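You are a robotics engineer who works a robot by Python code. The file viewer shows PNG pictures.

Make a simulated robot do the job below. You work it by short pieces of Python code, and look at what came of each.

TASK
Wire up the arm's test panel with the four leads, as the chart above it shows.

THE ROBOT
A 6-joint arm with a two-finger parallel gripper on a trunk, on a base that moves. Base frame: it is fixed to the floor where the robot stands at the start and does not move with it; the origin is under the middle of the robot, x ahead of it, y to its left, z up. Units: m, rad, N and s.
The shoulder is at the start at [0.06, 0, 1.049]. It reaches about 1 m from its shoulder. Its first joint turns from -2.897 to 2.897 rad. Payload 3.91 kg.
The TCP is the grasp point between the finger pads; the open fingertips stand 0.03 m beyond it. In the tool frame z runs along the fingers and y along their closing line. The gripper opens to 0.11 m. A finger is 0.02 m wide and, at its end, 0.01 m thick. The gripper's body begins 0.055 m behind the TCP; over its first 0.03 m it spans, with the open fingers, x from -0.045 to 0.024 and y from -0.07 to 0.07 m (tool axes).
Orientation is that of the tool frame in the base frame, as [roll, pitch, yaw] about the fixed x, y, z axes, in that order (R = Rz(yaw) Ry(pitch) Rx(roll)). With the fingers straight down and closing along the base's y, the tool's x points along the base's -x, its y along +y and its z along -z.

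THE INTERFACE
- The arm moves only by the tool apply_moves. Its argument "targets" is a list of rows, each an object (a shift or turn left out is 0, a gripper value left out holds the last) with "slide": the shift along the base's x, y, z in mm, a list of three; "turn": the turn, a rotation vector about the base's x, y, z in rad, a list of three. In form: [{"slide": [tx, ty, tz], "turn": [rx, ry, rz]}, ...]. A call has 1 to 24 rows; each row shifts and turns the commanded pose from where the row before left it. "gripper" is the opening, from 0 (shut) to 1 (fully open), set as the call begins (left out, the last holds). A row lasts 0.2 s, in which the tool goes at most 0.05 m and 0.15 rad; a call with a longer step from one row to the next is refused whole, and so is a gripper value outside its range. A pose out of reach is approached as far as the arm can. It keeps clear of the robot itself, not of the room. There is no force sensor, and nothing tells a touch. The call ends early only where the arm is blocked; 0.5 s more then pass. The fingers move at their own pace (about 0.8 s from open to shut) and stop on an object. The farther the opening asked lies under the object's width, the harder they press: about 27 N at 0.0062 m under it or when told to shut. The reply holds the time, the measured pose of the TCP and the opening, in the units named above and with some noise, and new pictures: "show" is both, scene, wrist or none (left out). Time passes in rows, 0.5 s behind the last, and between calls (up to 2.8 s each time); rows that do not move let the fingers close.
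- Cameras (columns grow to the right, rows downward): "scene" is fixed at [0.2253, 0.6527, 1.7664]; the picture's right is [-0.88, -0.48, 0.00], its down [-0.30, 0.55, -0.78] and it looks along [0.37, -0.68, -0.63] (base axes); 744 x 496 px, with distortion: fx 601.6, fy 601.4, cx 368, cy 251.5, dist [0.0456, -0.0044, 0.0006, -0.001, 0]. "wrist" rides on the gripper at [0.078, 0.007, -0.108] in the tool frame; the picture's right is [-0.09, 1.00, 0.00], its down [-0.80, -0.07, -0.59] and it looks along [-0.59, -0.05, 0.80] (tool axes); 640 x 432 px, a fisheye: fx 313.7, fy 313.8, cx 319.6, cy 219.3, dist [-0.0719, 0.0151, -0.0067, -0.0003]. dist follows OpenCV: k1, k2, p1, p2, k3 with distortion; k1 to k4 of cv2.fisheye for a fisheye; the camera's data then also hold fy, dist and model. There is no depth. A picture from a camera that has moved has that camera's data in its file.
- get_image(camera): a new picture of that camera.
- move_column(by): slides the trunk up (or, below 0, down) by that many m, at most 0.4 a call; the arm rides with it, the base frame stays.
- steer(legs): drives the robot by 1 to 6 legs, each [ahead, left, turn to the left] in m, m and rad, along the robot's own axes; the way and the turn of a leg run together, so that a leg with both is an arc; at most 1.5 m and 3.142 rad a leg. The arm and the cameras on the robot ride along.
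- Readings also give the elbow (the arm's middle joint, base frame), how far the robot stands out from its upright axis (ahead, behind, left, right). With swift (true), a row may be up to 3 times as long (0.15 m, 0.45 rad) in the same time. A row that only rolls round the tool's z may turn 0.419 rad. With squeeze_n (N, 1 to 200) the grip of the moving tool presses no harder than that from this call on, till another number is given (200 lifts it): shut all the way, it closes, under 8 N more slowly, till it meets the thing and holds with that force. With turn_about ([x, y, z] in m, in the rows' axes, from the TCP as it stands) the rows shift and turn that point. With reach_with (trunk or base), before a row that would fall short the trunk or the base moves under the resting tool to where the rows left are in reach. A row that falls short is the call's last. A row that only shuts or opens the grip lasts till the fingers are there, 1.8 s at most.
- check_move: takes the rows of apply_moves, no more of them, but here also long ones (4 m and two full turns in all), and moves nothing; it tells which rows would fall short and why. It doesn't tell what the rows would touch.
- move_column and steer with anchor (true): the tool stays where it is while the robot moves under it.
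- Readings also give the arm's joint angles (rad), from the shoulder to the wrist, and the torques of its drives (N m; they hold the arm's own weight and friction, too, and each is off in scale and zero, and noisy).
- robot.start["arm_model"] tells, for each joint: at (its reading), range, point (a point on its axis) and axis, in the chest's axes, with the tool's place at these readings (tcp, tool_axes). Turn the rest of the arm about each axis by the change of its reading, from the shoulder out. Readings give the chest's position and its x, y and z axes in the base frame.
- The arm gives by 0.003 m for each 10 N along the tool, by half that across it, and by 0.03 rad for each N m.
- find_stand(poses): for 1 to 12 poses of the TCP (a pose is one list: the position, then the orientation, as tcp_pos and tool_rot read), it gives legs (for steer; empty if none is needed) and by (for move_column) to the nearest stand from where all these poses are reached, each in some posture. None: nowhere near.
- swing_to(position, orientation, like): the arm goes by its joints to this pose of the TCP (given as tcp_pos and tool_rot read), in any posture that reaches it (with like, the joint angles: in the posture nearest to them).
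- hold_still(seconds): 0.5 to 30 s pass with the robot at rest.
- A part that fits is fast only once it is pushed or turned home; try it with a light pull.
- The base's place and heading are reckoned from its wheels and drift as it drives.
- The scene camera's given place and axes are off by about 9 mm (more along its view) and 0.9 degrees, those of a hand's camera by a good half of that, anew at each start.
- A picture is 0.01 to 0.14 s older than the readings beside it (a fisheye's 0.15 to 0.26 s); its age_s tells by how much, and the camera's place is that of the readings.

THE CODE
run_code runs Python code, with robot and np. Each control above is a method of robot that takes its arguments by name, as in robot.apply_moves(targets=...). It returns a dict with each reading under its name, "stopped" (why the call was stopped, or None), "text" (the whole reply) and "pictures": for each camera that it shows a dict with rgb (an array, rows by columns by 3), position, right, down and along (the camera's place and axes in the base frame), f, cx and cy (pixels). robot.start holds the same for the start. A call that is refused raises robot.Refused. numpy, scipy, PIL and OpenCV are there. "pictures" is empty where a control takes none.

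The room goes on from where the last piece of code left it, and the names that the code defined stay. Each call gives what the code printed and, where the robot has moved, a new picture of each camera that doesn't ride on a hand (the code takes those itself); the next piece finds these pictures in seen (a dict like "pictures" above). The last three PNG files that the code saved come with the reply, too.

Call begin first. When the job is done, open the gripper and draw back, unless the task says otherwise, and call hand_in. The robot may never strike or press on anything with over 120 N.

Request:
begin()

```text
The code runs in /workdir/runs/start0.
clock: 0.0
tcp_pos: [0.1698, 0.3095, 1.2595]
tool_rot: [3.139, 0.001, 3.141]
finger_gap: 0.11
joint angles: [-1.424, 0.021, 0.0, 1.454, 0.002, 1.665, 1.424]
joint torques: [0.29, -7.42, -0.1, -8.59, -0.87, -0.01, 0.01]
elbow: [0.0565, -0.0438, 1.4776]
trunk travel left (down, up): [-0.464, 0.076]
robot x, y, heading: [0.0024, 0.0009, -0.0]
stands out: [0.28, 0.28, 0.38, 0.28]
chest position: [-0.0015, 0.0013, 1.0493]
chest axes: [[1.0, 0.0, 0.0003], [0.0, 1.0, -0.0006], [-0.0003, 0.0006, 1.0]]
at 0 s; pictures: scene
```

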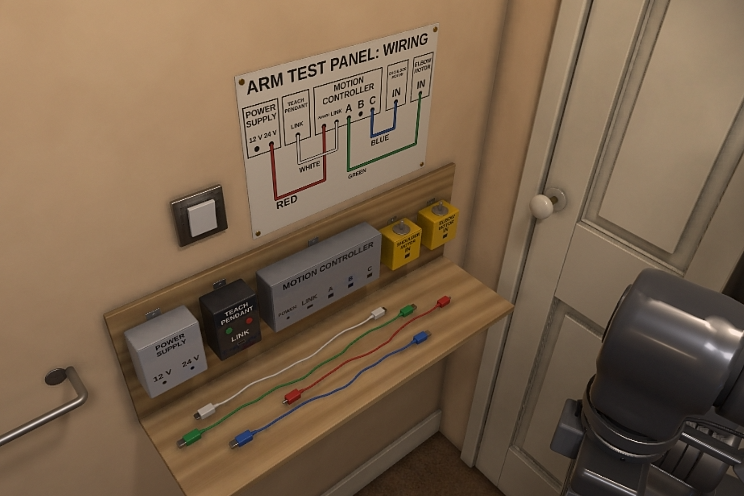

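```python
import numpy as np, cv2, json
from PIL import Image
s=robot.start
for k,v in s.items():
    if k not in('pictures','text'): print(k,v)
print({k:{kk:vv for kk,vv in v.items() if kk!='rgb'} for k,v in s['pictures'].items()})
r=robot.get_image(camera='wrist')
print(r['text'])
print({k:{kk:vv for kk,vv in v.items() if kk!='rgb'} for k,v in r['pictures'].items()})
Image.fromarray(r['pictures']['wrist']['rgb']).save('w.png')
im=s['pictures']['scene']['rgb']
Image.fromarray(im[10:250,220:460]).resize((960,960),Image.LANCZOS).save('chart.png')
Image.fromarray(im[180:480,100:520]).resize((1260,900),Image.LANCZOS).save('panel.png')
```

```text
stopped None
clock 0.0
tcp_pos [0.1698, 0.3095, 1.2595]
tool_rot [3.139, 0.001, 3.141]
finger_gap 0.11
joint angles [-1.424, 0.021, 0.0, 1.454, 0.002, 1.665, 1.424]
joint torques [0.29, -7.42, -0.1, -8.59, -0.87, -0.01, 0.01]
elbow [0.0565, -0.0438, 1.4776]
trunk travel left (down, up) [-0.464, 0.076]
robot x, y, heading [0.0024, 0.0009, -0.0]
stands out [0.28, 0.28, 0.38, 0.28]
chest position [-0.0015, 0.0013, 1.0493]
chest axes [[1.0, 0.0, 0.0003], [0.0, 1.0, -0.0006], [-0.0003, 0.0006, 1.0]]
arm_model {'at': [-1.42471, 0.02025, 0.0, 1.45438, 0.00087, 1.66539, 1.42332], 'range': [[-2.86234, 2.86234], [-1.46608, 2.05949], [0.0, 0.0], [0.03491, 2.6529], [-2.86234, 2.86234], [-2.00713, 2.00713], [-3.00197, 3.00197]], 'point': [[0.0603, -0.0005, -0.1799], [0.0603, -0.0006, 0.0001], [0.0608, 0.0019, 0.1291], [0.0545, -0.0417, 0.431], [0.0719, 0.0765, 0.3923], [0.1717, 0.3081, 0.4159], [0.1717, 0.3082, 0.3459]], 'axis': [[-0.0003, 0.0006, -1.0], [-0.9894, 0.1455, 0.0004], [0.0, 0.0, 0.0], [-0.9894, 0.1455, 0.0004], [0.1449, 0.9847, 0.0965], [-0.9894, 0.1454, 0.0014], [-0.001, 0.0022, -1.0]], 'slides': [False, False, False, False, False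, False, False], 'tcp': [0.1715, 0.3085, 0.2109], 'tool_axes': [[-1.0, -0.0015, 0.001], [-0.0015, 1.0, 0.0022], [-0.001, 0.0022, -1.0]]}
{'scene': {'position': array([0.2253, 0.6527, 1.7664]), 'right': array([-0.8767, -0.4811,  0.    ]), 'down': array([-0.3035,  0.5531, -0.7758]), 'along': array([ 0.3732, -0.6802, -0.6309]), 'f': 601.6, 'cx': 368.0, 'cy': 251.5, 'fy': 601.4, 'dist': array([ 0.0456, -0.0044,  0.0006, -0.001 ,  0.    ]), 'model': 'radial', 'age_s': 0.103}, 'wrist': {'position': array([0.0921, 0.3158, 1.3697]), 'right': array([0.0872, 0.9961, 0.0021]), 'down': array([ 0.8021, -0.0714,  0.5929]), 'along': array([ 0.5907, -0.05  , -0.8053]), 'f': 313.7, 'cx': 319.6, 'cy': 219.3, 'fy': 313.8, 'dist': array([-0.0719,  0.0151, -0.0067, -0.0003]), 'model': 'fisheye', 'age_s': 0.223}}
taken
{'wrist': {'position': array([0.0921, 0.3158, 1.3697]), 'right': array([0.0872, 0.9961, 0.0021]), 'down': array([ 0.8021, -0.0714,  0.5929]), 'along': array([ 0.5907, -0.05  , -0.8053]), 'f': 313.7, 'cx': 319.6, 'cy': 219.3, 'fy': 313.8, 'dist': array([-0.0719,  0.0151, -0.0067, -0.0003]), 'model': 'fisheye', 'age_s': 0.223}}
at 0 s; pictures: w.png, chart.png, panel.png
```

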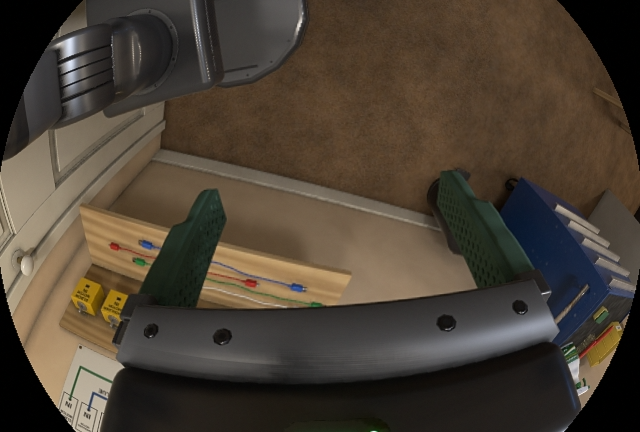

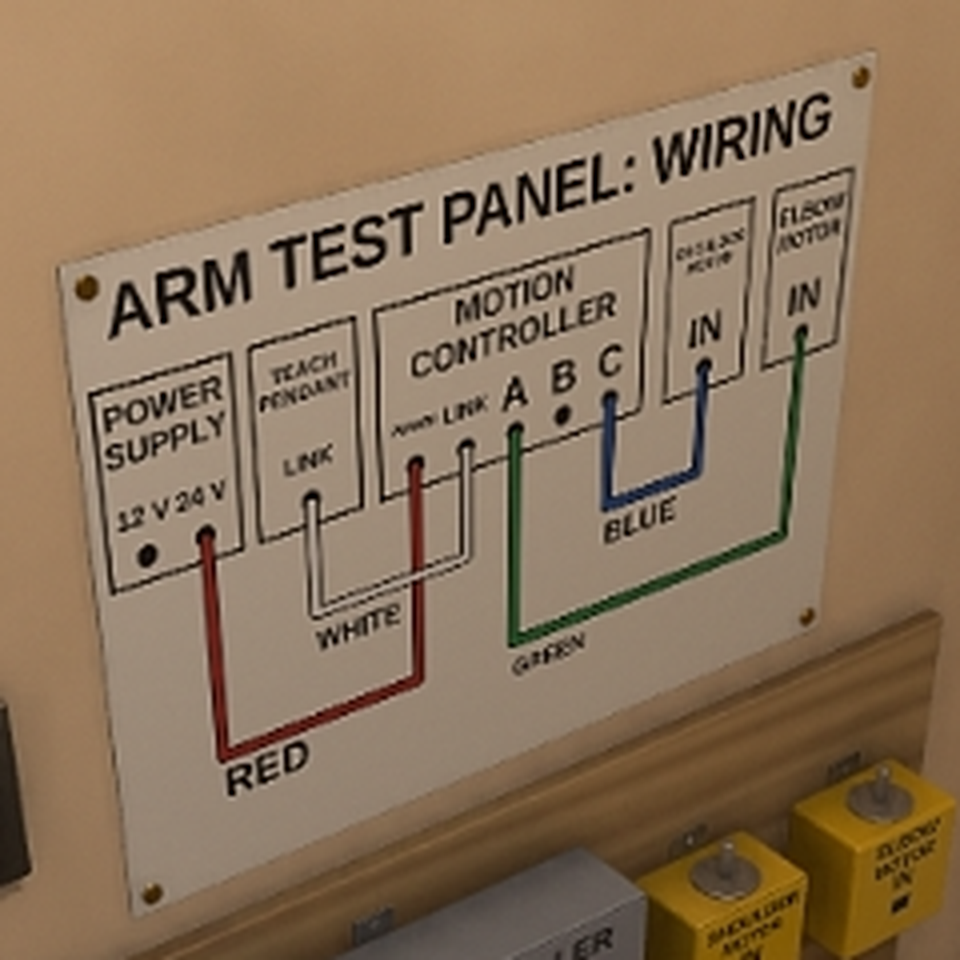

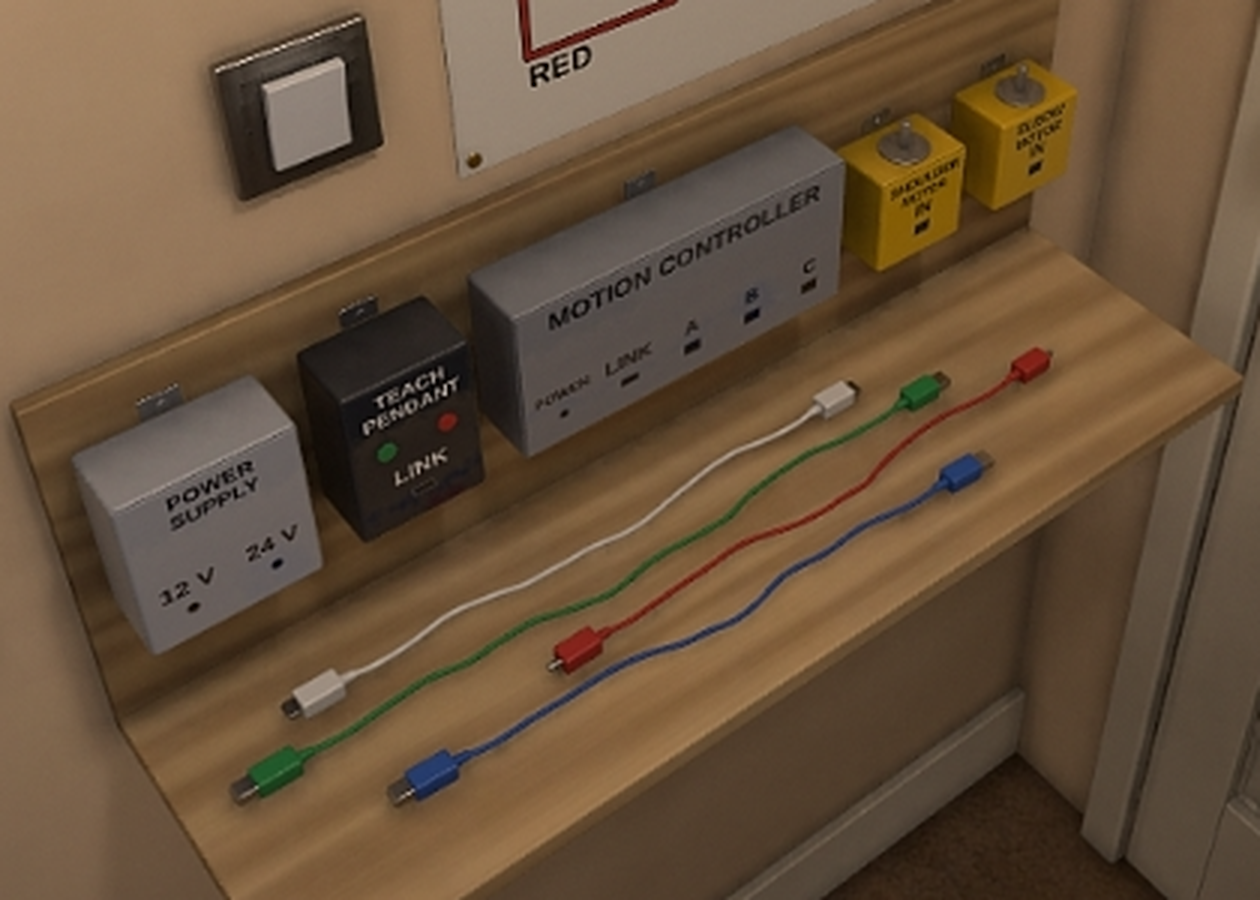

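```python
from scipy.spatial.transform import Rotation as Rot
def camR(p): 
    M=np.array([p['right'],p['down'],p['along']]).T
    U,S,Vt=np.linalg.svd(M); return U@Vt
def Kmat(p): return np.array([[p['f'],0,p['cx']],[0,p['fy'],p['cy']],[0,0,1.]])
def ray_c(p,uv):
    uv=np.array(uv,float).reshape(-1,1,2)
    if p['model']=='fisheye': n=cv2.fisheye.undistortPoints(uv,Kmat(p),np.array(p['dist'],float))
    else: n=cv2.undistortPoints(uv,Kmat(p),np.array(p['dist'],float))
    n=n.reshape(-1,2); d=np.c_[n,np.ones(len(n))]; return d/np.linalg.norm(d,axis=1)[:,None]
def ray(p,uv): return (camR(p)@ray_c(p,uv).T).T
def proj_c(p,Pc):
    Pc=np.array(Pc,float).reshape(-1,3)
    if p['model']=='fisheye':
        r=np.hypot(Pc[:,0],Pc[:,1])+1e-12; th=np.arctan2(r,Pc[:,2]); k=p['dist']
        td=th*(1+k[0]*th**2+k[1]*th**4+k[2]*th**6+k[3]*th**8)
        return np.c_[p['f']*td*Pc[:,0]/r+p['cx'],p['fy']*td*Pc[:,1]/r+p['cy']]
    return cv2.projectPoints(Pc,np.zeros(3),np.zeros(3),Kmat(p),np.array(p['dist'],float))[0].reshape(-1,2)
def proj(p,P): return proj_c(p,(np.array(P,float).reshape(-1,3)-p['position'])@camR(p))
def tri(obs):
    A=np.zeros((3,3));b=np.zeros(3)
    for p,uv in obs:
        d=ray(p,uv)[0];M=np.eye(3)-np.outer(d,d);A+=M;b+=M@p['position']
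    X=np.linalg.solve(A,b)
    return X,[np.round(proj(p,X)[0]-uv,1) for p,uv in obs]
def onplane(p,uv,n,c):
    d=ray(p,uv); n=np.array(n,float); t=(c-n@p['position'])/(d@n); return p['position']+d*t[:,None]
np.set_printoptions(precision=4,suppress=True,linewidth=160)
S0=s['pictures']['scene'];W0=r['pictures']['wrist']
for nm,a,b in [('blueL',(243,438),(298,288)),('blueR',(421,337),(147,244)),('redL',(293,396),(250,283)),('redR',(444,301),(115,246)),('greenR',(408,310),(139,261)),('corner',(515,305),(81,207))]:
    print(nm,*tri([(S0,a),(W0,b)]))
```

```text
blueL [0.7327 0.2008 0.8067] [array([-0.1,  0.7]), array([-0.3,  0.3])]
blueR [ 0.5611 -0.2079  0.7856] [array([ 1.2, -2.6]), array([ 1.8, -0.9])]
redL [0.7127 0.0703 0.7967] [array([ 0.3, -1.2]), array([ 0.7, -0.5])]
redR [ 0.5586 -0.3343  0.7918] [array([ 1.9, -2.9]), array([ 2.3, -0.7])]
greenR [ 0.6203 -0.2669  0.7914] [array([ 1.6, -3. ]), array([ 2.2, -0.9])]
corner [ 0.4074 -0.3973  0.7953] [array([ 2.4, -2.7]), array([ 2.4, -0.4])]
at 0 s; pictures: none, as the robot has not moved
```

```python
z0=0.793
for nm,a in [('front right',(515,305)),('back right',(444,256)),('back left',(140,421)),('left edge',(186,495)),('front edge',(215,495)),('front',(350,417))]:
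    print(nm,onplane(S0,a,[0,0,1],z0)[0])
print('wrist'); 
for a in [(81,207),(352,271),(340,305),(92,263)]: print(onplane(W0,a,[0,0,1],z0)[0])
print(tri([(S0,(445,236)),(W0,(84,298))]))
```

```text
front right [ 0.4098 -0.3884  0.793 ]
back right [ 0.6232 -0.4737  0.793 ]
back left [0.9344 0.2554 0.793 ]
left edge [0.7566 0.3266 0.793 ]
front edge [0.7133 0.3035 0.793 ]
front [0.59   0.0593 0.793 ]
wrist
[ 0.4086 -0.4125  0.793 ]
[0.6919 0.3505 0.793 ]
[0.8362 0.3129 0.793 ]
[ 0.6316 -0.5162  0.793 ]
(array([ 0.5568, -0.3183,  1.0045]), [array([ 7. , -6.7]), array([ 6.4, -0.6])])
at 0 s; pictures: none, as the robot has not moved
```

```python
ang=np.arctan2(-0.392,0.92)
def setframe(a):
    global N,U,Z,F,ang
    ang=a;N=np.array([np.cos(a),np.sin(a),0]);U=np.array([-np.sin(a),np.cos(a),0]);Z=np.array([0,0,1.]);F=np.array([N,U,Z]).T
setframe(ang)
def toP(X): return np.array(X)@F
def toB(P): return np.array(P)@F.T
def Rtool(yaw,tilt,roll=0):
    # yaw: heading of plug axis relative to N (deg), tilt: fingers lean forward (deg), roll about the plug axis
    R0=np.array([[-1,0,0],[0,1,0],[0,0,-1.]]).T
    return F@Rot.from_euler('z',yaw,degrees=True).as_matrix()@Rot.from_euler('x',roll,degrees=True).as_matrix()@Rot.from_euler('y',-tilt,degrees=True).as_matrix()@R0
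def rpy(R): return Rot.from_matrix(R).as_euler('xyz')
def Rof(r): return Rot.from_euler('xyz',r['tool_rot']).as_matrix()
print(toP(Rtool(0,30).T))
for nm,a in [('24',(193,367)),('TL',(242,343)),('PW',(288,318)),('CL',(310,307)),('A',(331,295)),('C',(370,275)),('SH',(407,256)),('EL',(445,236))]:
    print(nm,toP(onplane(S0,a,N,0.70)[0]))
for nm,a in [('wL',(206,411)),('wR',(378,313)),('gL',(192,437)),('gR',(408,310)),('rL',(293,396)),('rR',(444,301)),('bL',(243,438)),('bR',(421,337))]:
    print(nm,toP(onplane(S0,a,Z,0.8)[0]))
for nm,a in [('door',(473,467)),('corner',(440,432))]:
    print(nm,toP(onplane(S0,a,Z,0.0)[0]))
poses=[list(toB([0.66,0.52,0.83]))+list(rpy(Rtool(90,30))),list(toB([0.60,-0.09,0.83]))+list(rpy(Rtool(-90,30))),list(toB([0.67,0.5,0.9]))+list(rpy(Rtool(0,30))),list(toB([0.67,-0.15,0.9]))+list(rpy(Rtool(0,30)))]
print(robot.find_stand(poses=poses))
```

```text
[[-0.866  0.    -0.5  ]
 [ 0.     1.     0.   ]
 [ 0.5   -0.    -0.866]]
24 [0.7    0.4969 0.9261]
TL [0.7    0.3997 0.9222]
PW [0.7    0.2987 0.9247]
CL [0.7    0.2474 0.9234]
A [0.7    0.196  0.9262]
C [0.7    0.095  0.9254]
SH [ 0.7    -0.0086  0.9246]
EL [ 0.7    -0.1237  0.9253]
wL [0.6972 0.4959 0.8   ]
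wR [0.6985 0.0728 0.8   ]
gL [0.6611 0.5413 0.8   ]
gR [0.6638 0.0132 0.8   ]
rL [0.6236 0.3473 0.8   ]
rR [ 0.6347 -0.0717  0.8   ]
bL [0.601  0.4696 0.8   ]
bR [0.5841 0.0455 0.8   ]
door [ 0.5871 -0.2406 -0.    ]
corner [ 0.7463 -0.2465  0.    ]
{'stopped': None, 'text': 'legs: [[0.075, 0.075, 0.0]]\nby: 0.0', 'legs': [[0.075, 0.075, 0.0]], 'by': 0.0, 'pictures': {}}
at 0 s; pictures: scene
```

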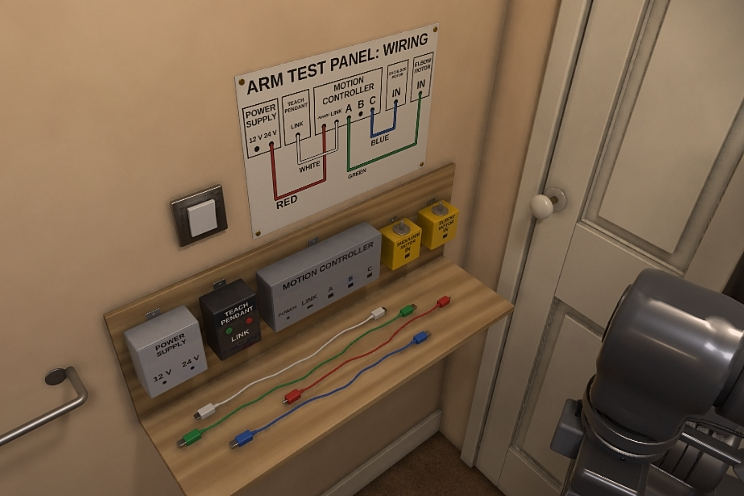

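```python
r=robot.steer(legs=[[0.13,0.17,0.0]])
print(r['text'])
last=r
```

```text
clock: 2.0
tcp_pos: [0.2984, 0.4807, 1.2592]
tool_rot: [3.141, 0.001, 3.141]
finger_gap: 0.11
joint angles: [-1.424, 0.021, 0.0, 1.456, 0.0, 1.665, 1.424]
joint torques: [0.05, -7.63, -0.05, -9.09, -0.88, -0.01, -0.02]
elbow: [0.1815, 0.131, 1.482]
trunk travel left (down, up): [-0.464, 0.076]
robot x, y, heading: [0.1302, 0.1683, -0.0]
stands out: [0.28, 0.28, 0.38, 0.28]
chest position: [0.1274, 0.1704, 1.0489]
chest axes: [[1.0, 0.0008, 0.0003], [-0.0008, 1.0, -0.0008], [-0.0003, 0.0008, 1.0]]
at 2 s; pictures: scene
```

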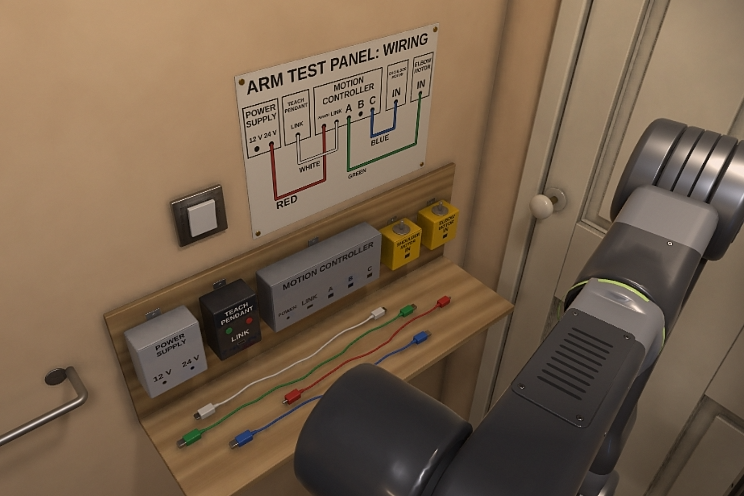

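```python
LOG=[]
def mv(rows,**kw):
    global last
    r=robot.apply_moves(targets=rows,**kw); last=r
    if r['stopped']: print('STOPPED:',r['stopped'])
    return r
def rows_to(p0,R0,p1,R1,step=0.04,astep=0.12):
    d=np.array(p1)-p0; rv=Rot.from_matrix(R1@R0.T).as_rotvec()
    n=max(1,int(np.ceil(max(np.linalg.norm(d)/step,np.linalg.norm(rv)/astep))))
    return [{'slide':[float(x) for x in d/n*1000],'turn':[float(x) for x in rv/n]} for i in range(n)]
cmd={'p':np.array(last['tcp_pos']),'R':Rof(last)}
def sync():
    cmd['p']=np.array(last['tcp_pos']);cmd['R']=Rof(last)
def goB(p,R=None,step=0.04,astep=0.12,**kw):
    if R is None: R=cmd['R']
    rows=rows_to(cmd['p'],cmd['R'],p,R,step,astep)
    for i in range(0,len(rows),24):
        r=mv(rows[i:i+24],**kw)
        if r['stopped']:
            sync(); print(r['text']); raise RuntimeError('stopped')
    cmd['p']=np.array(p,float);cmd['R']=R
    return r
def go(P,R=None,**kw): return goB(toB(P),R,**kw)
def st():
    e=Rot.from_matrix(Rof(last)@cmd['R'].T).as_rotvec()
    print('t',last['clock'],'tcpP',toP(last['tcp_pos']),'err mm',np.round(toP(np.array(last['tcp_pos'])-cmd['p'])*1000,1),'rot err',np.round(toP(e),3),'gap',last['finger_gap'],'q',last['joint angles'])
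def snap(name=None,wait=True):
    global last
    if wait: last=robot.hold_still(seconds=0.5)
    p=robot.get_image(camera='wrist')['pictures']['wrist']
    p['tcp']=np.array(last['tcp_pos']);p['Rt']=Rof(last);p['gap']=last['finger_gap'];p['cmdp']=cmd['p'].copy();p['cmdR']=cmd['R'].copy()
    LOG.append(p);p['id']=len(LOG)-1
    if name: Image.fromarray(p['rgb']).resize((1280,864),Image.BICUBIC).save(name)
    return p
print(robot.check_move(targets=rows_to(cmd['p'],cmd['R'],toB([0.48,0.40,1.05]),Rtool(0,30)))['text'])
go([0.48,0.40,1.05],Rtool(0,30));st()
p=snap('a.png');st()
```

```text
every row is in reach
t 4.8 tcpP [0.4803 0.3994 1.0494] err mm [ 0.3 -0.6 -0.6] rot err [-0.004  0.004 -0.002] gap 0.11 q [-0.304, 0.25, 0.0, 2.072, -0.712, 0.52, 1.279]
t 5.3 tcpP [0.481  0.3994 1.0502] err mm [ 1.  -0.6  0.2] rot err [-0.002  0.002  0.002] gap 0.11 q [-0.305, 0.25, 0.0, 2.07, -0.712, 0.524, 1.279]
at 5 s; pictures: scene, a.png
```

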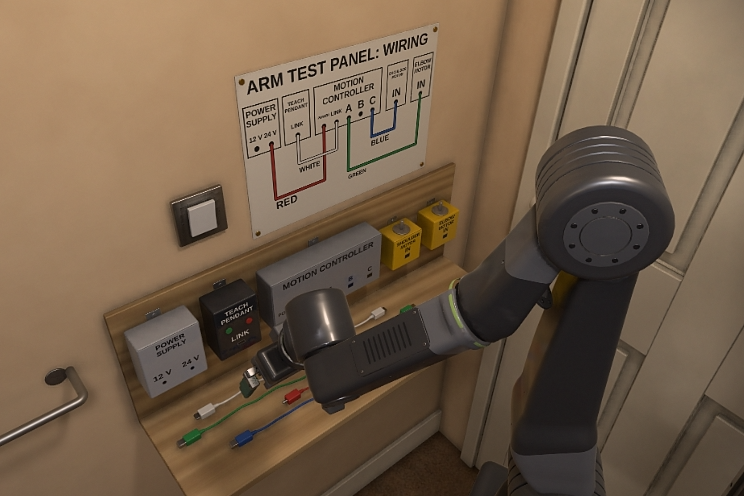

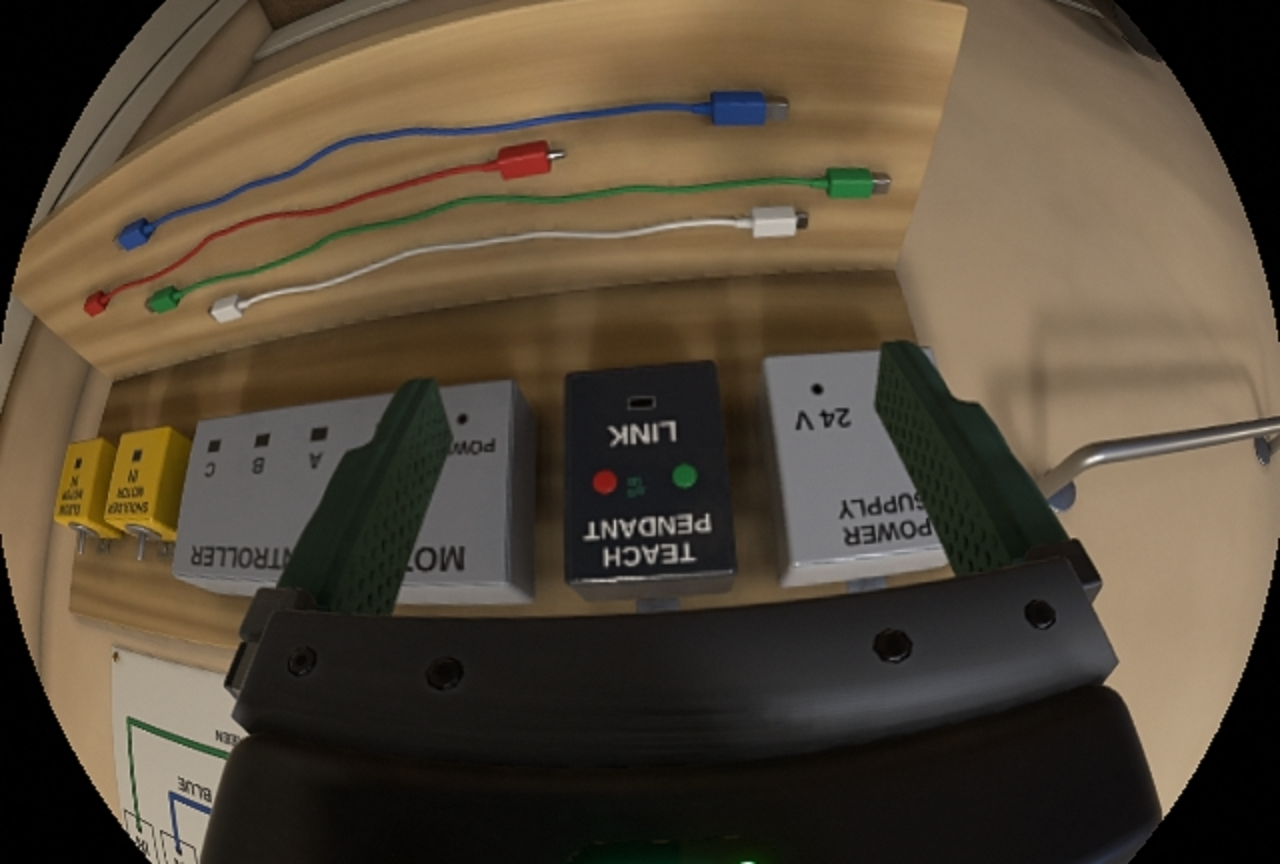

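```python
am=robot.start['arm_model']
def fk(q,chest=None):
    T=np.eye(4)
    pts=[]
    for i in range(7):
        a=np.array(am['axis'][i]);pt=np.array(am['point'][i])
        pts.append((T@np.r_[pt,1])[:3])
        if np.linalg.norm(a)==0: continue
        R=Rot.from_rotvec(a/np.linalg.norm(a)*(q[i]-am['at'][i])).as_matrix()
        M=np.eye(4);M[:3,:3]=R;M[:3,3]=pt-R@pt;T=T@M
    c=np.array(last['chest position']) if chest is None else chest
    return (T@np.r_[am['tcp'],1])[:3]+c,T[:3,:3]@np.array(am['tool_axes']).T,np.array(pts)+c
from scipy.optimize import least_squares
def ik(p,R,q0=None,chest=None):
    q0=np.array(last['joint angles'] if q0 is None else q0)
    idx=[0,1,3,4,5,6]
    def f(x):
        q=q0.copy();q[idx]=x;pp,RR,_=fk(q,chest)
        return np.r_[pp-p,0.3*Rot.from_matrix(RR@R.T).as_rotvec()]
    o=least_squares(f,q0[idx]);q=q0.copy();q[idx]=o.x
    return q,np.linalg.norm(o.fun)
print(fk(last['joint angles'])[0],last['tcp_pos'],last['chest position'])
for dz in [0,-0.15,-0.3]:
    ch=np.array(last['chest position'])+[0,0,dz]
    print('dz',dz)
    for P,y in [([0.66,0.52,0.82],90),([0.62,0.33,0.82],90),([0.63,-0.06,0.82],-90),([0.58,0.06,0.82],-90),([0.66,0.5,0.95],0),([0.66,0.2,0.95],0),([0.58,0.2,0.95],0),([0.66,-0.12,0.95],0)]:
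        q,e=ik(toB(P),Rtool(y,30),[0,0.5,0,1.5,0,1,0],ch);print(P,y,np.round(q,2),round(e,4),'elbow',toP(fk(q,ch)[2][3]))
```

```text
[0.5988 0.1775 1.0504] [0.5991, 0.1789, 1.0502] [0.1283, 0.1709, 1.0499]
dz 0
[0.66, 0.52, 0.82] 90 [-0.01  1.09  0.    1.16  0.69  0.8  -1.63] 0.0 elbow [0.4347 0.3737 1.2938]
[0.62, 0.33, 0.82] 90 [ 0.31  1.    0.    1.39  0.73  0.84 -2.  ] 0.0 elbow [0.4399 0.2601 1.3249]
[0.63, -0.06, 0.82] -90 [ 0.68  1.08  0.    1.48 -0.93  0.65  2.07] 0.0 elbow [0.4487 0.1341 1.2973]
[0.58, 0.06, 0.82] -90 [ 0.48  0.99  0.    1.75 -1.03  0.62  2.42] 0.0 elbow [0.4383 0.2064 1.3273]
[0.66, 0.5, 0.95] 0 [-0.23  0.8   0.    1.56 -0.73  0.46  1.24] 0.0 elbow [0.327  0.3912 1.3863]
[0.66, 0.2, 0.95] 0 [ 0.33  0.67  0.    1.71 -0.16  0.23  0.22] 0.0 elbow [0.3357 0.2476 1.417 ]
[0.58, 0.2, 0.95] 0 [ 0.35  0.57  0.    2.02 -0.65  0.04  0.7 ] 0.001 elbow [0.2949 0.2409 1.4398]
[0.66, -0.12, 0.95] 0 [ 0.96  0.85  0.    1.22  0.45  0.66 -0.86] 0.0 elbow [0.3537 0.0765 1.3704]
dz -0.15
[0.66, 0.52, 0.82] 90 [-0.02  0.84  0.    1.15  0.57  1.   -1.43] 0.0 elbow [0.37   0.3479 1.2231]
[0.62, 0.33, 0.82] 90 [ 0.3   0.72  0.    1.39  0.6   1.06 -1.78] 0.0 elbow [0.3512 0.2547 1.2565]
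[0.63, -0.06, 0.82] -90 [ 0.66  0.82  0.    1.43 -0.68  0.87  1.76] 0.0 elbow [0.3771 0.1603 1.2307]
[0.58, 0.06, 0.82] -90 [ 0.44  0.69  0.    1.7  -0.71  0.87  2.03] 0.0 elbow [0.3404 0.2212 1.2644]
[0.66, 0.5, 0.95] 0 [-0.25  0.59  0.    1.37 -0.44  0.8   0.9 ] 0.0 elbow [0.2639 0.3501 1.2853]
[0.66, 0.2, 0.95] 0 [ 0.33  0.43  0.    1.54 -0.06  0.64  0.12] 0.0 elbow [0.2407 0.2407 1.3115]
[0.58, 0.2, 0.95] 0 [ 0.31  0.26  0.    1.77 -0.08  0.59  0.15] 0.0 elbow [0.1706 0.2364 1.3281]
[0.66, -0.12, 0.95] 0 [ 0.96  0.67  0.    1.1   0.33  0.94 -0.69] 0.0 elbow [0.3013 0.1105 1.2676]
dz -0.3
[0.66, 0.52, 0.82] 90 [-0.02  0.68  0.    1.    0.5   1.27 -1.25] 0.0 elbow [0.3179 0.3258 1.1157]
[0.62, 0.33, 0.82] 90 [ 0.3   0.52  0.    1.24  0.53  1.35 -1.58] 0.0 elbow [0.2782 0.2483 1.1471]
[0.63, -0.06, 0.82] -90 [ 0.65  0.64  0.    1.25 -0.55  1.17  1.52] 0.0 elbow [0.3165 0.178  1.125 ]
[0.58, 0.06, 0.82] -90 [ 0.43  0.47  0.    1.51 -0.57  1.2   1.76] 0.0 elbow [0.2579 0.2263 1.1556]
[0.66, 0.5, 0.95] 0 [-0.25  0.5   0.    1.06 -0.34  1.17  0.72] 0.0 elbow [0.2347 0.3288 1.1518]
[0.66, 0.2, 0.95] 0 [ 0.33  0.32  0.    1.25 -0.04  1.05  0.09] 0.0 elbow [0.1936 0.2371 1.1741]
[0.58, 0.2, 0.95] 0 [ 0.31  0.13  0.    1.46 -0.06  1.03  0.11] 0.0 elbow [0.1143 0.2311 1.1828]
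[0.66, -0.12, 0.95] 0 [ 0.95  0.6   0.    0.8   0.28  1.29 -0.57] 0.0 elbow [0.2784 0.1251 1.1332]
at 5 s; pictures: none, as the robot has not moved
```

```python
last=robot.move_column(by=-0.27,anchor=True);print(last['text']);sync()
go([0.55,0.45,0.97],Rtool(0,40));st()
p=snap('a.png')
```

```text
clock: 9.7
tcp_pos: [0.5991, 0.1795, 1.0509]
tool_rot: [-3.139, 0.522, 2.743]
finger_gap: 0.11
joint angles: [-0.344, 0.009, 0.0, 1.44, -0.36, 1.309, 0.771]
joint torques: [0.13, -7.33, -0.04, -8.97, -1.27, -0.45, 0.02]
elbow: [0.1444, 0.1569, 1.2112]
trunk travel left (down, up): [-0.194, 0.346]
robot x, y, heading: [0.1303, 0.1684, -0.0]
stands out: [0.517, 0.28, 0.28, 0.28]
chest position: [0.1282, 0.17, 0.7815]
chest axes: [[1.0, 0.0008, -0.0001], [-0.0008, 1.0, -0.0001], [0.0001, 0.0001, 1.0]]
t 11.3 tcpP [0.5507 0.4478 0.97  ] err mm [ 0.7 -2.2  0. ] rot err [ 0.002  0.003 -0.004] gap 0.11 q [-0.346, 0.178, 0.0, 1.595, -0.588, 0.909, 1.012]
at 12 s; pictures: scene, a.png
```

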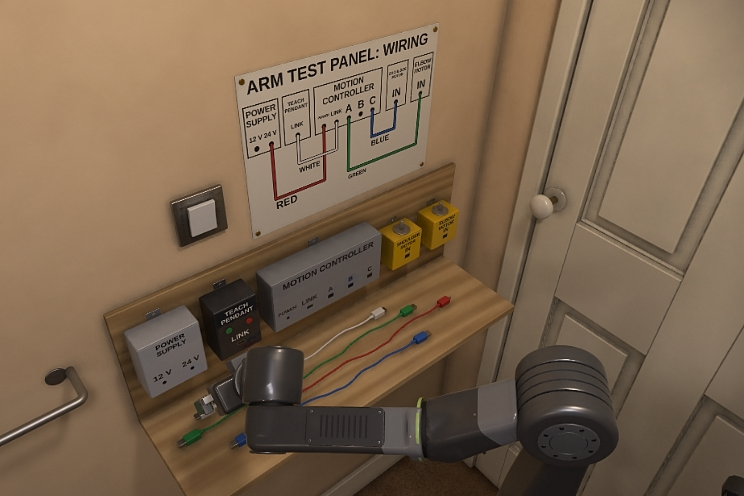

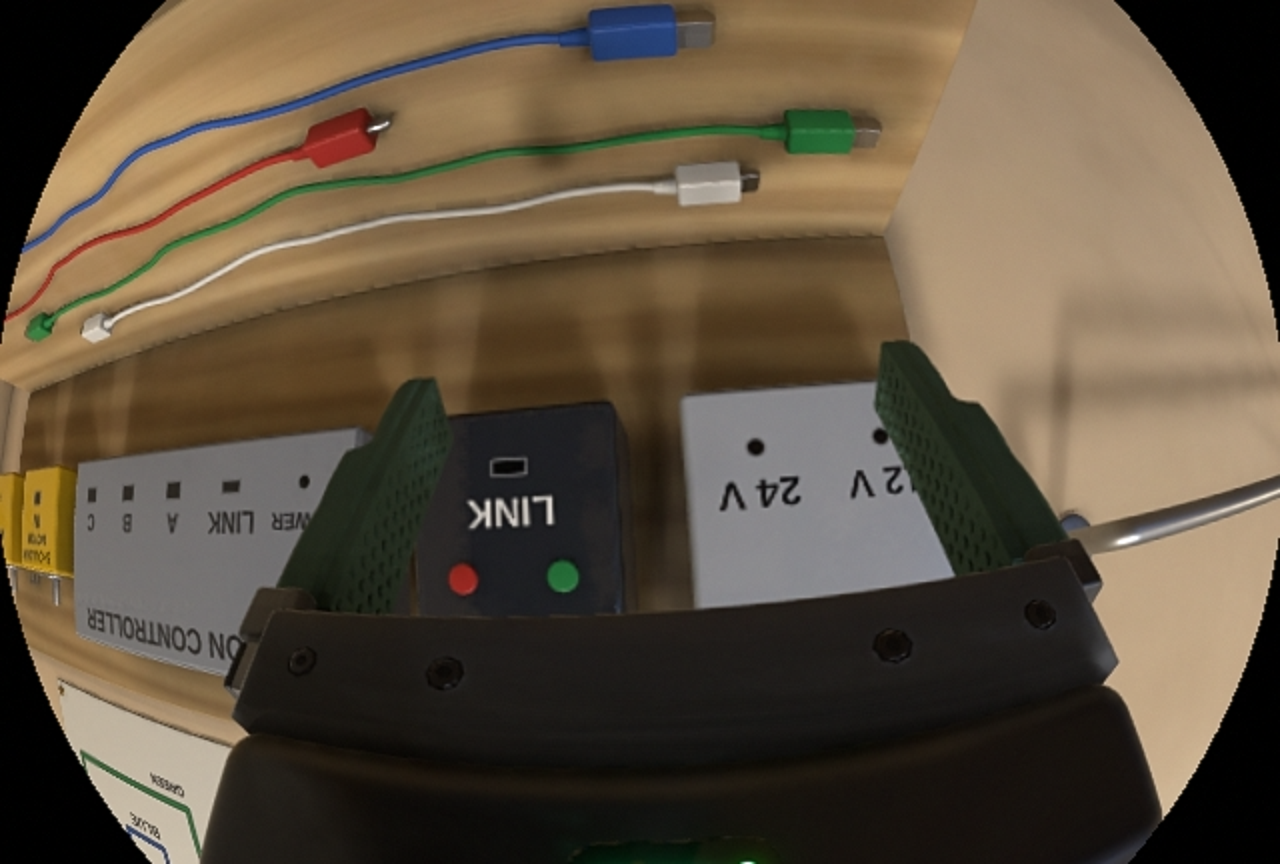

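```python
def h(u,v): return ((u+0.5)/2-0.5,(v+0.5)/2-0.5)
for nm,a,b in [('24',(817,388),(755,447)),('TL',(641,402),(508,466)),('PW',(462,418),(304,481)),('A',(319,433),(173,490)),('red',(604,481),(462,579)),('blueplug',(738,107),(632,32)),('white',(774,221),(708,184))]:
    X,e=tri([(LOG[0],h(*a)),(LOG[1],h(*b))]);print(nm,toP(X),e)
ims=[]
for P,y,t in [([0.58,0.33,0.94],0,40),([0.58,0.2,0.94],0,40),([0.58,0.08,0.94],0,40),([0.58,-0.05,0.94],0,40)]:
    go(P,Rtool(y,t));p=snap();st();ims.append(p['rgb'])
Image.fromarray(np.vstack([np.hstack(ims[:2]),np.hstack(ims[2:])])).save('a.png')
```

```text
24 [0.6527 0.4846 0.953 ] [array([-0.3, -0.1]), array([0.5, 0.2])]
TL [0.6529 0.3889 0.9538] [array([-0.7, -0.5]), array([1. , 0.7])]
PW [0.6536 0.2893 0.9546] [array([-0.5, -0.5]), array([0.6, 0.6])]
A [0.654  0.1914 0.9557] [array([-0.4, -0.6]), array([0.5, 0.6])]
red [0.6514 0.3688 0.9976] [array([-0.5, -0.4]), array([0.7, 0.5])]
blueplug [0.5501 0.452  0.8384] [array([-0.3, -0.8]), array([0.5, 1.2])]
white [0.6449 0.4784 0.8359] [array([-0.6, -0.5]), array([0.8, 0.6])]
t 14.0 tcpP [0.5794 0.3265 0.9395] err mm [-0.6 -3.5 -0.5] rot err [ 0.002  0.003 -0.004] gap 0.11 q [-0.038, 0.136, 0.0, 1.705, -0.44, 0.702, 0.698]
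t 15.8 tcpP [0.5806 0.199  0.9397] err mm [ 0.6 -1.  -0.3] rot err [ 0.002  0.    -0.004] gap 0.11 q [0.305, 0.103, 0.0, 1.676, -0.101, 0.67, 0.159]
t 17.3 tcpP [0.5808 0.0785 0.9406] err mm [ 0.8 -1.5  0.6] rot err [ 0.003  0.001 -0.003] gap 0.11 q [0.649, 0.168, 0.0, 1.546, 0.229, 0.757, -0.354]
t 19.4 tcpP [ 0.5799 -0.0518  0.9378] err mm [-0.1 -1.8 -2.2] rot err [ 0.003  0.001 -0.003] gap 0.11 q [0.962, 0.319, 0.0, 1.34, 0.443, 0.915, -0.724]
at 19 s; pictures: scene, a.png
```

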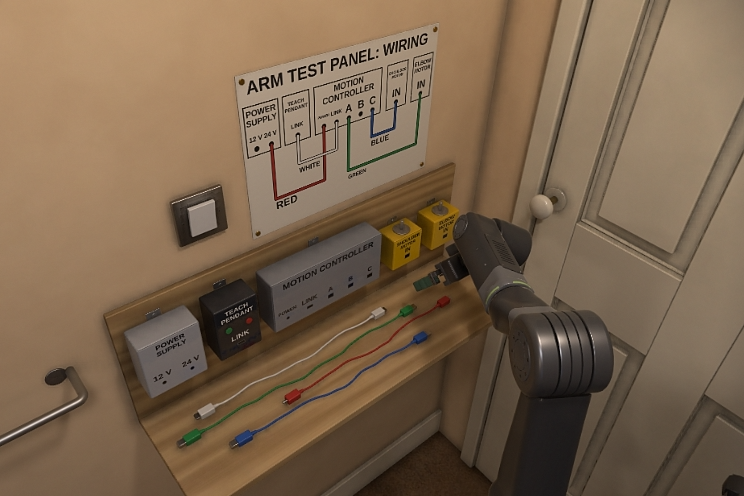

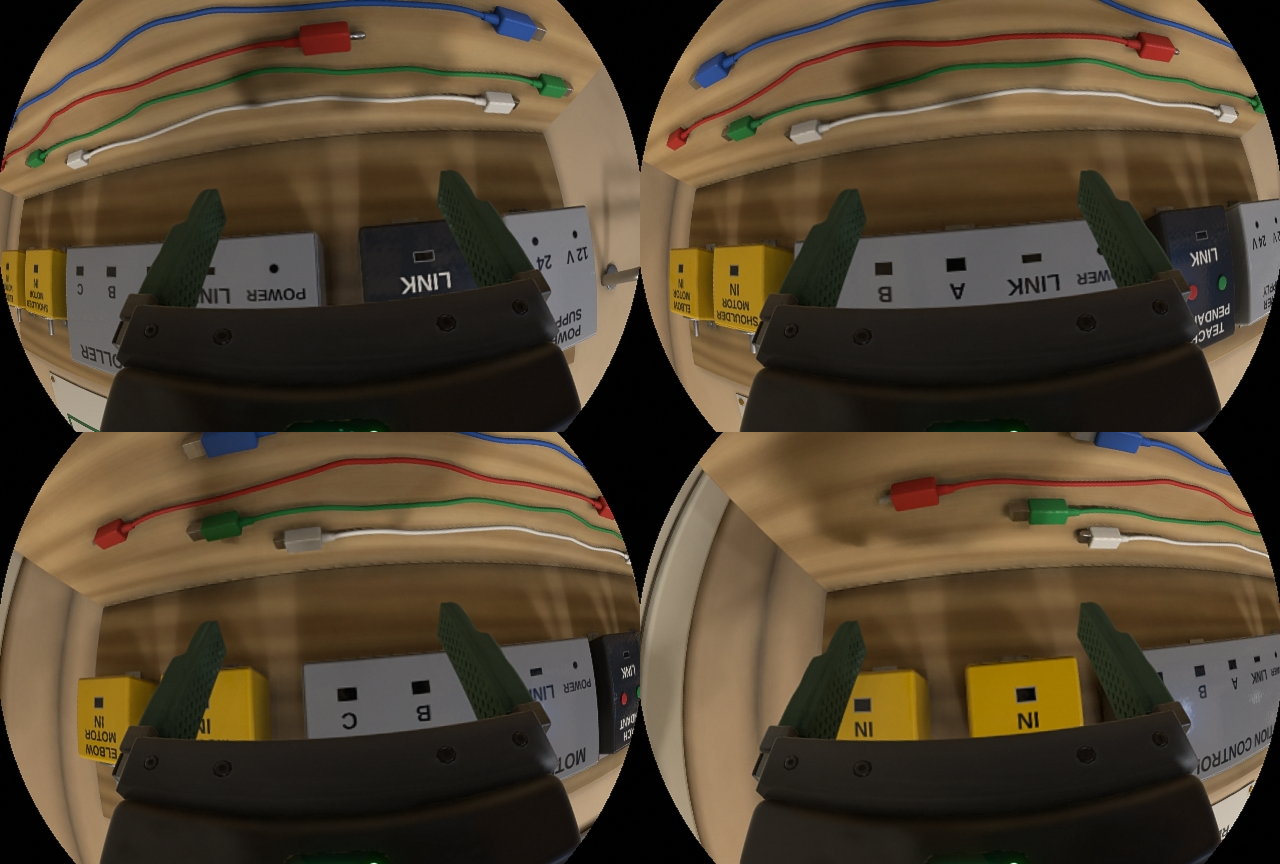

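```python
ims=[]
for P,y,t,ro in [([0.56,-0.07,0.97],-25,40,0),([0.53,0.0,1.02],-20,25,15),([0.55,0.12,0.97],20,45,-15),([0.50,0.2,1.02],0,35,25),([0.55,0.25,0.97],-30,45,0),([0.56,0.36,0.98],30,40,0),([0.53,0.42,1.02],0,25,-20),([0.58,0.49,0.96],0,45,0)]:
    go(P,Rtool(y,t,ro));p=snap();st();ims.append(p['rgb'])
Image.fromarray(np.vstack([np.hstack(ims[:2]),np.hstack(ims[2:4])])).save('a.png')
Image.fromarray(np.vstack([np.hstack(ims[4:6]),np.hstack(ims[6:])])).save('b.png')
```

```text
t 21.3 tcpP [ 0.56   -0.0711  0.9686] err mm [-0.  -1.1 -1.4] rot err [-0.001  0.003 -0.002] gap 0.11 q [0.88, 0.244, 0.0, 1.414, 0.033, 0.785, -0.052]
t 23.7 tcpP [ 0.5312 -0.0028  1.0186] err mm [ 1.2 -2.8 -1.4] rot err [-0.     0.001 -0.003] gap 0.11 q [0.897, 0.206, 0.0, 1.211, 0.305, 1.323, -0.099]
t 26.3 tcpP [0.5497 0.119  0.9675] err mm [-0.3 -1.  -2.5] rot err [ 0.002 -0.001 -0.008] gap 0.11 q [0.613, 0.028, 0.0, 1.635, 0.34, 0.71, -0.831]
t 28.6 tcpP [0.4997 0.1972 1.0181] err mm [-0.3 -2.8 -1.9] rot err [ 0.     0.003 -0.001] gap 0.11 q [0.565, -0.063, 0.0, 1.513, 0.496, 1.143, -0.101]
t 30.9 tcpP [0.5509 0.2491 0.9686] err mm [ 0.9 -0.9 -1.4] rot err [0.004 0.002 0.003] gap 0.11 q [-0.01, 0.075, 0.0, 1.765, -0.78, 0.937, 1.299]
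t 33.8 tcpP [0.5591 0.3593 0.9778] err mm [-0.9 -0.7 -2.2] rot err [ 0.002 -0.004 -0.005] gap 0.11 q [0.033, 0.073, 0.0, 1.555, 0.129, 0.819, -0.201]
t 36.0 tcpP [0.528  0.4192 1.0184] err mm [-2.  -0.8 -1.6] rot err [ 0.003 -0.007 -0.005] gap 0.11 q [-0.374, 0.244, 0.0, 1.33, -0.55, 1.48, 0.735]
t 38.1 tcpP [0.5809 0.4897 0.9579] err mm [ 0.9 -0.3 -2.1] rot err [ 0.002  0.001 -0.003] gap 0.11 q [-0.375, 0.281, 0.0, 1.569, -0.742, 0.824, 1.169]
at 38 s; pictures: scene, a.png, b.png
```

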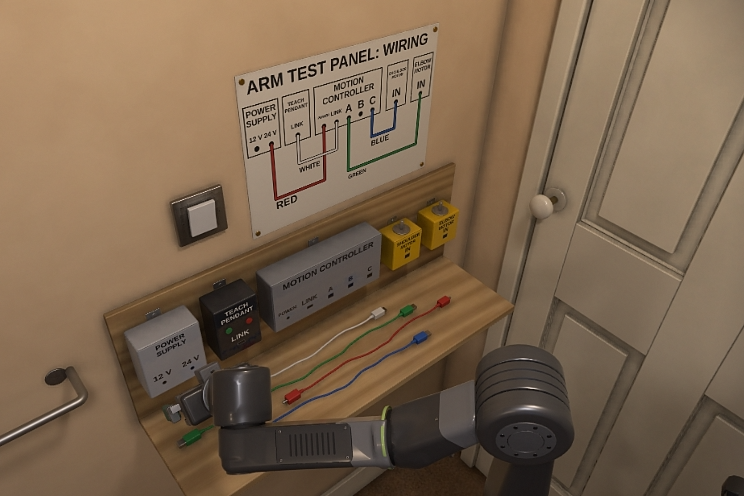

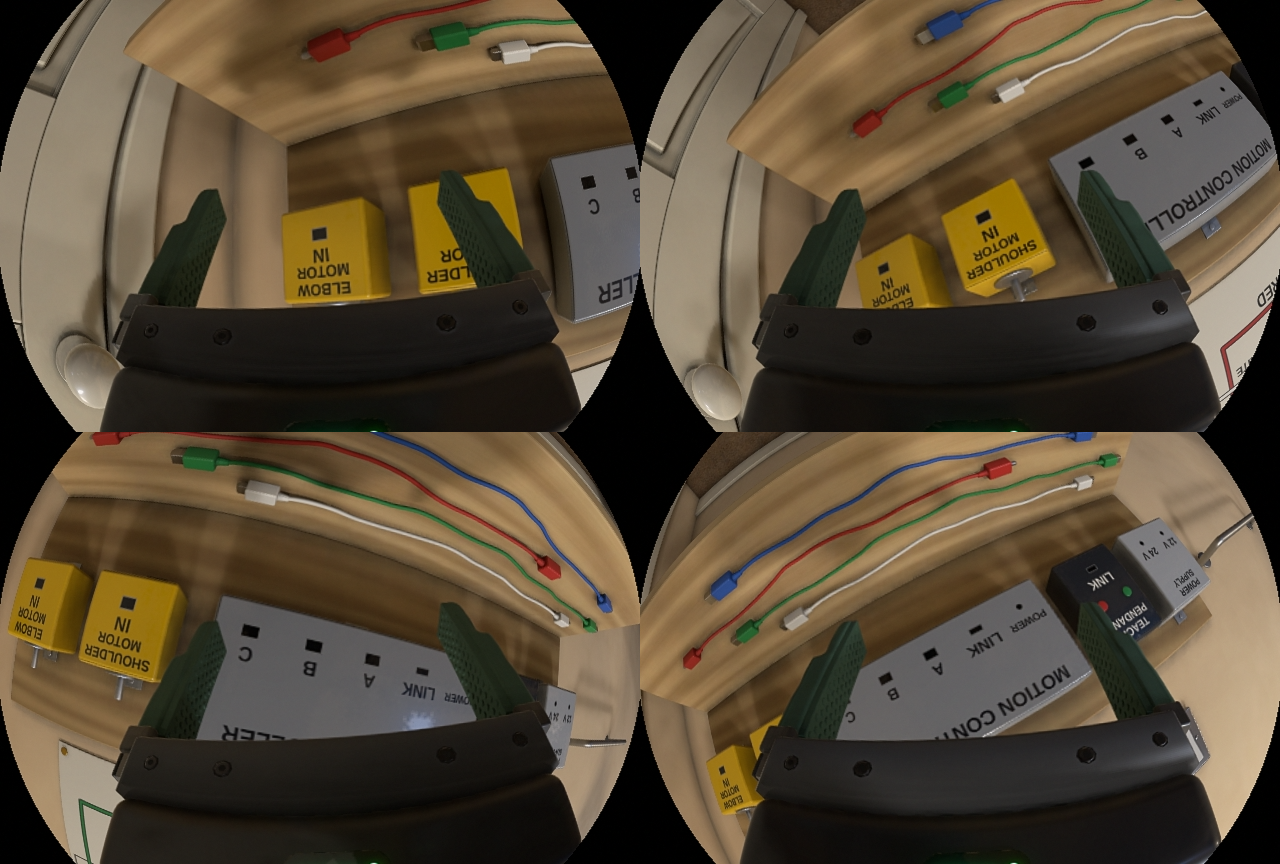

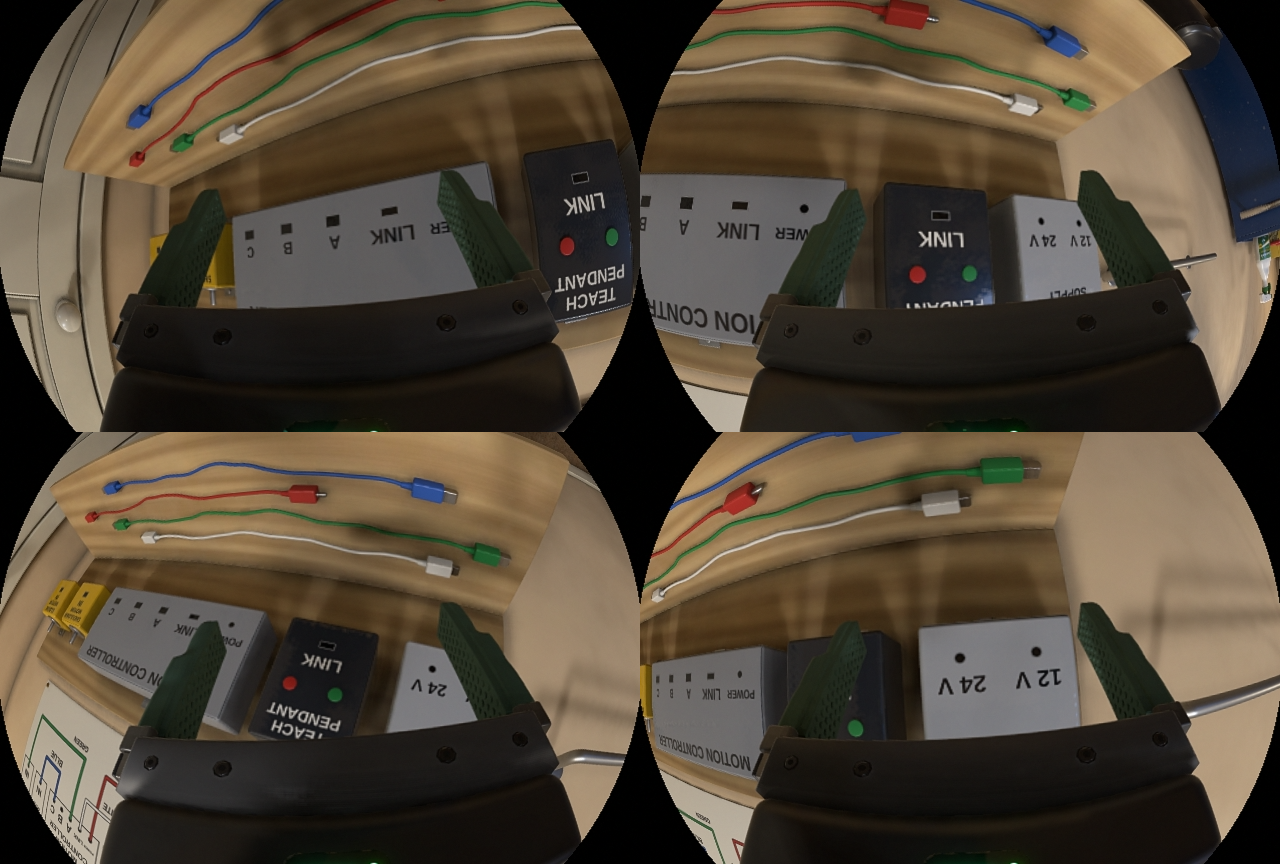

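```python
for p in LOG:
    print(p['id'],np.round((p['position']-p['tcp'])@p['Rt'],4),np.round(Rot.from_matrix(p['Rt'].T@camR(p)).as_rotvec(),4))
def rect(p,C,ex,ey,w,hh,res=0.0002,interp=cv2.INTER_CUBIC):
    xs=np.arange(-w/2,w/2+1e-9,res);ys=np.arange(-hh/2,hh/2+1e-9,res)
    X,Y=np.meshgrid(xs,ys);P=C+X[...,None]*ex+Y[...,None]*ey
    uv=proj(p,P.reshape(-1,3)).reshape(*X.shape,2).astype(np.float32)
    return cv2.remap(p['rgb'],uv[...,0],uv[...,1],interp)
ims=[rect(p,toB([0.653,0.2,0.965]),-U,-Z,0.76,0.07,0.0005) for p in LOG]
Image.fromarray(np.vstack(ims[:7])).save('a.png');Image.fromarray(np.vstack(ims[7:])).save('b.png')
```

```text
0 [ 0.0785  0.0058 -0.1093] [-0.4796 -0.5259  1.5987]
1 [ 0.0793  0.0052 -0.1092] [-0.4849 -0.5264  1.5974]
2 [ 0.0776  0.0078 -0.1087] [-0.4837 -0.5276  1.5956]
3 [ 0.0773  0.0058 -0.1102] [-0.4804 -0.5245  1.5979]
4 [ 0.0775  0.0053 -0.1096] [-0.48   -0.5255  1.5967]
5 [ 0.078   0.0055 -0.1097] [-0.4828 -0.5265  1.5958]
6 [ 0.0771  0.005  -0.109 ] [-0.4821 -0.5252  1.597 ]
7 [ 0.0775  0.0075 -0.11  ] [-0.4818 -0.5268  1.5953]
8 [ 0.078   0.0054 -0.1094] [-0.4848 -0.5225  1.5976]
9 [ 0.0782  0.0076 -0.1078] [-0.4842 -0.5255  1.597 ]
10 [ 0.0774  0.0065 -0.108 ] [-0.4778 -0.5282  1.598 ]
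11 [ 0.0778  0.0062 -0.1107] [-0.4835 -0.5257  1.5976]
12 [ 0.0768  0.0065 -0.1086] [-0.4814 -0.5257  1.5993]
13 [ 0.0775  0.0063 -0.1104] [-0.4828 -0.526   1.5957]
at 38 s; pictures: a.png, b.png
```

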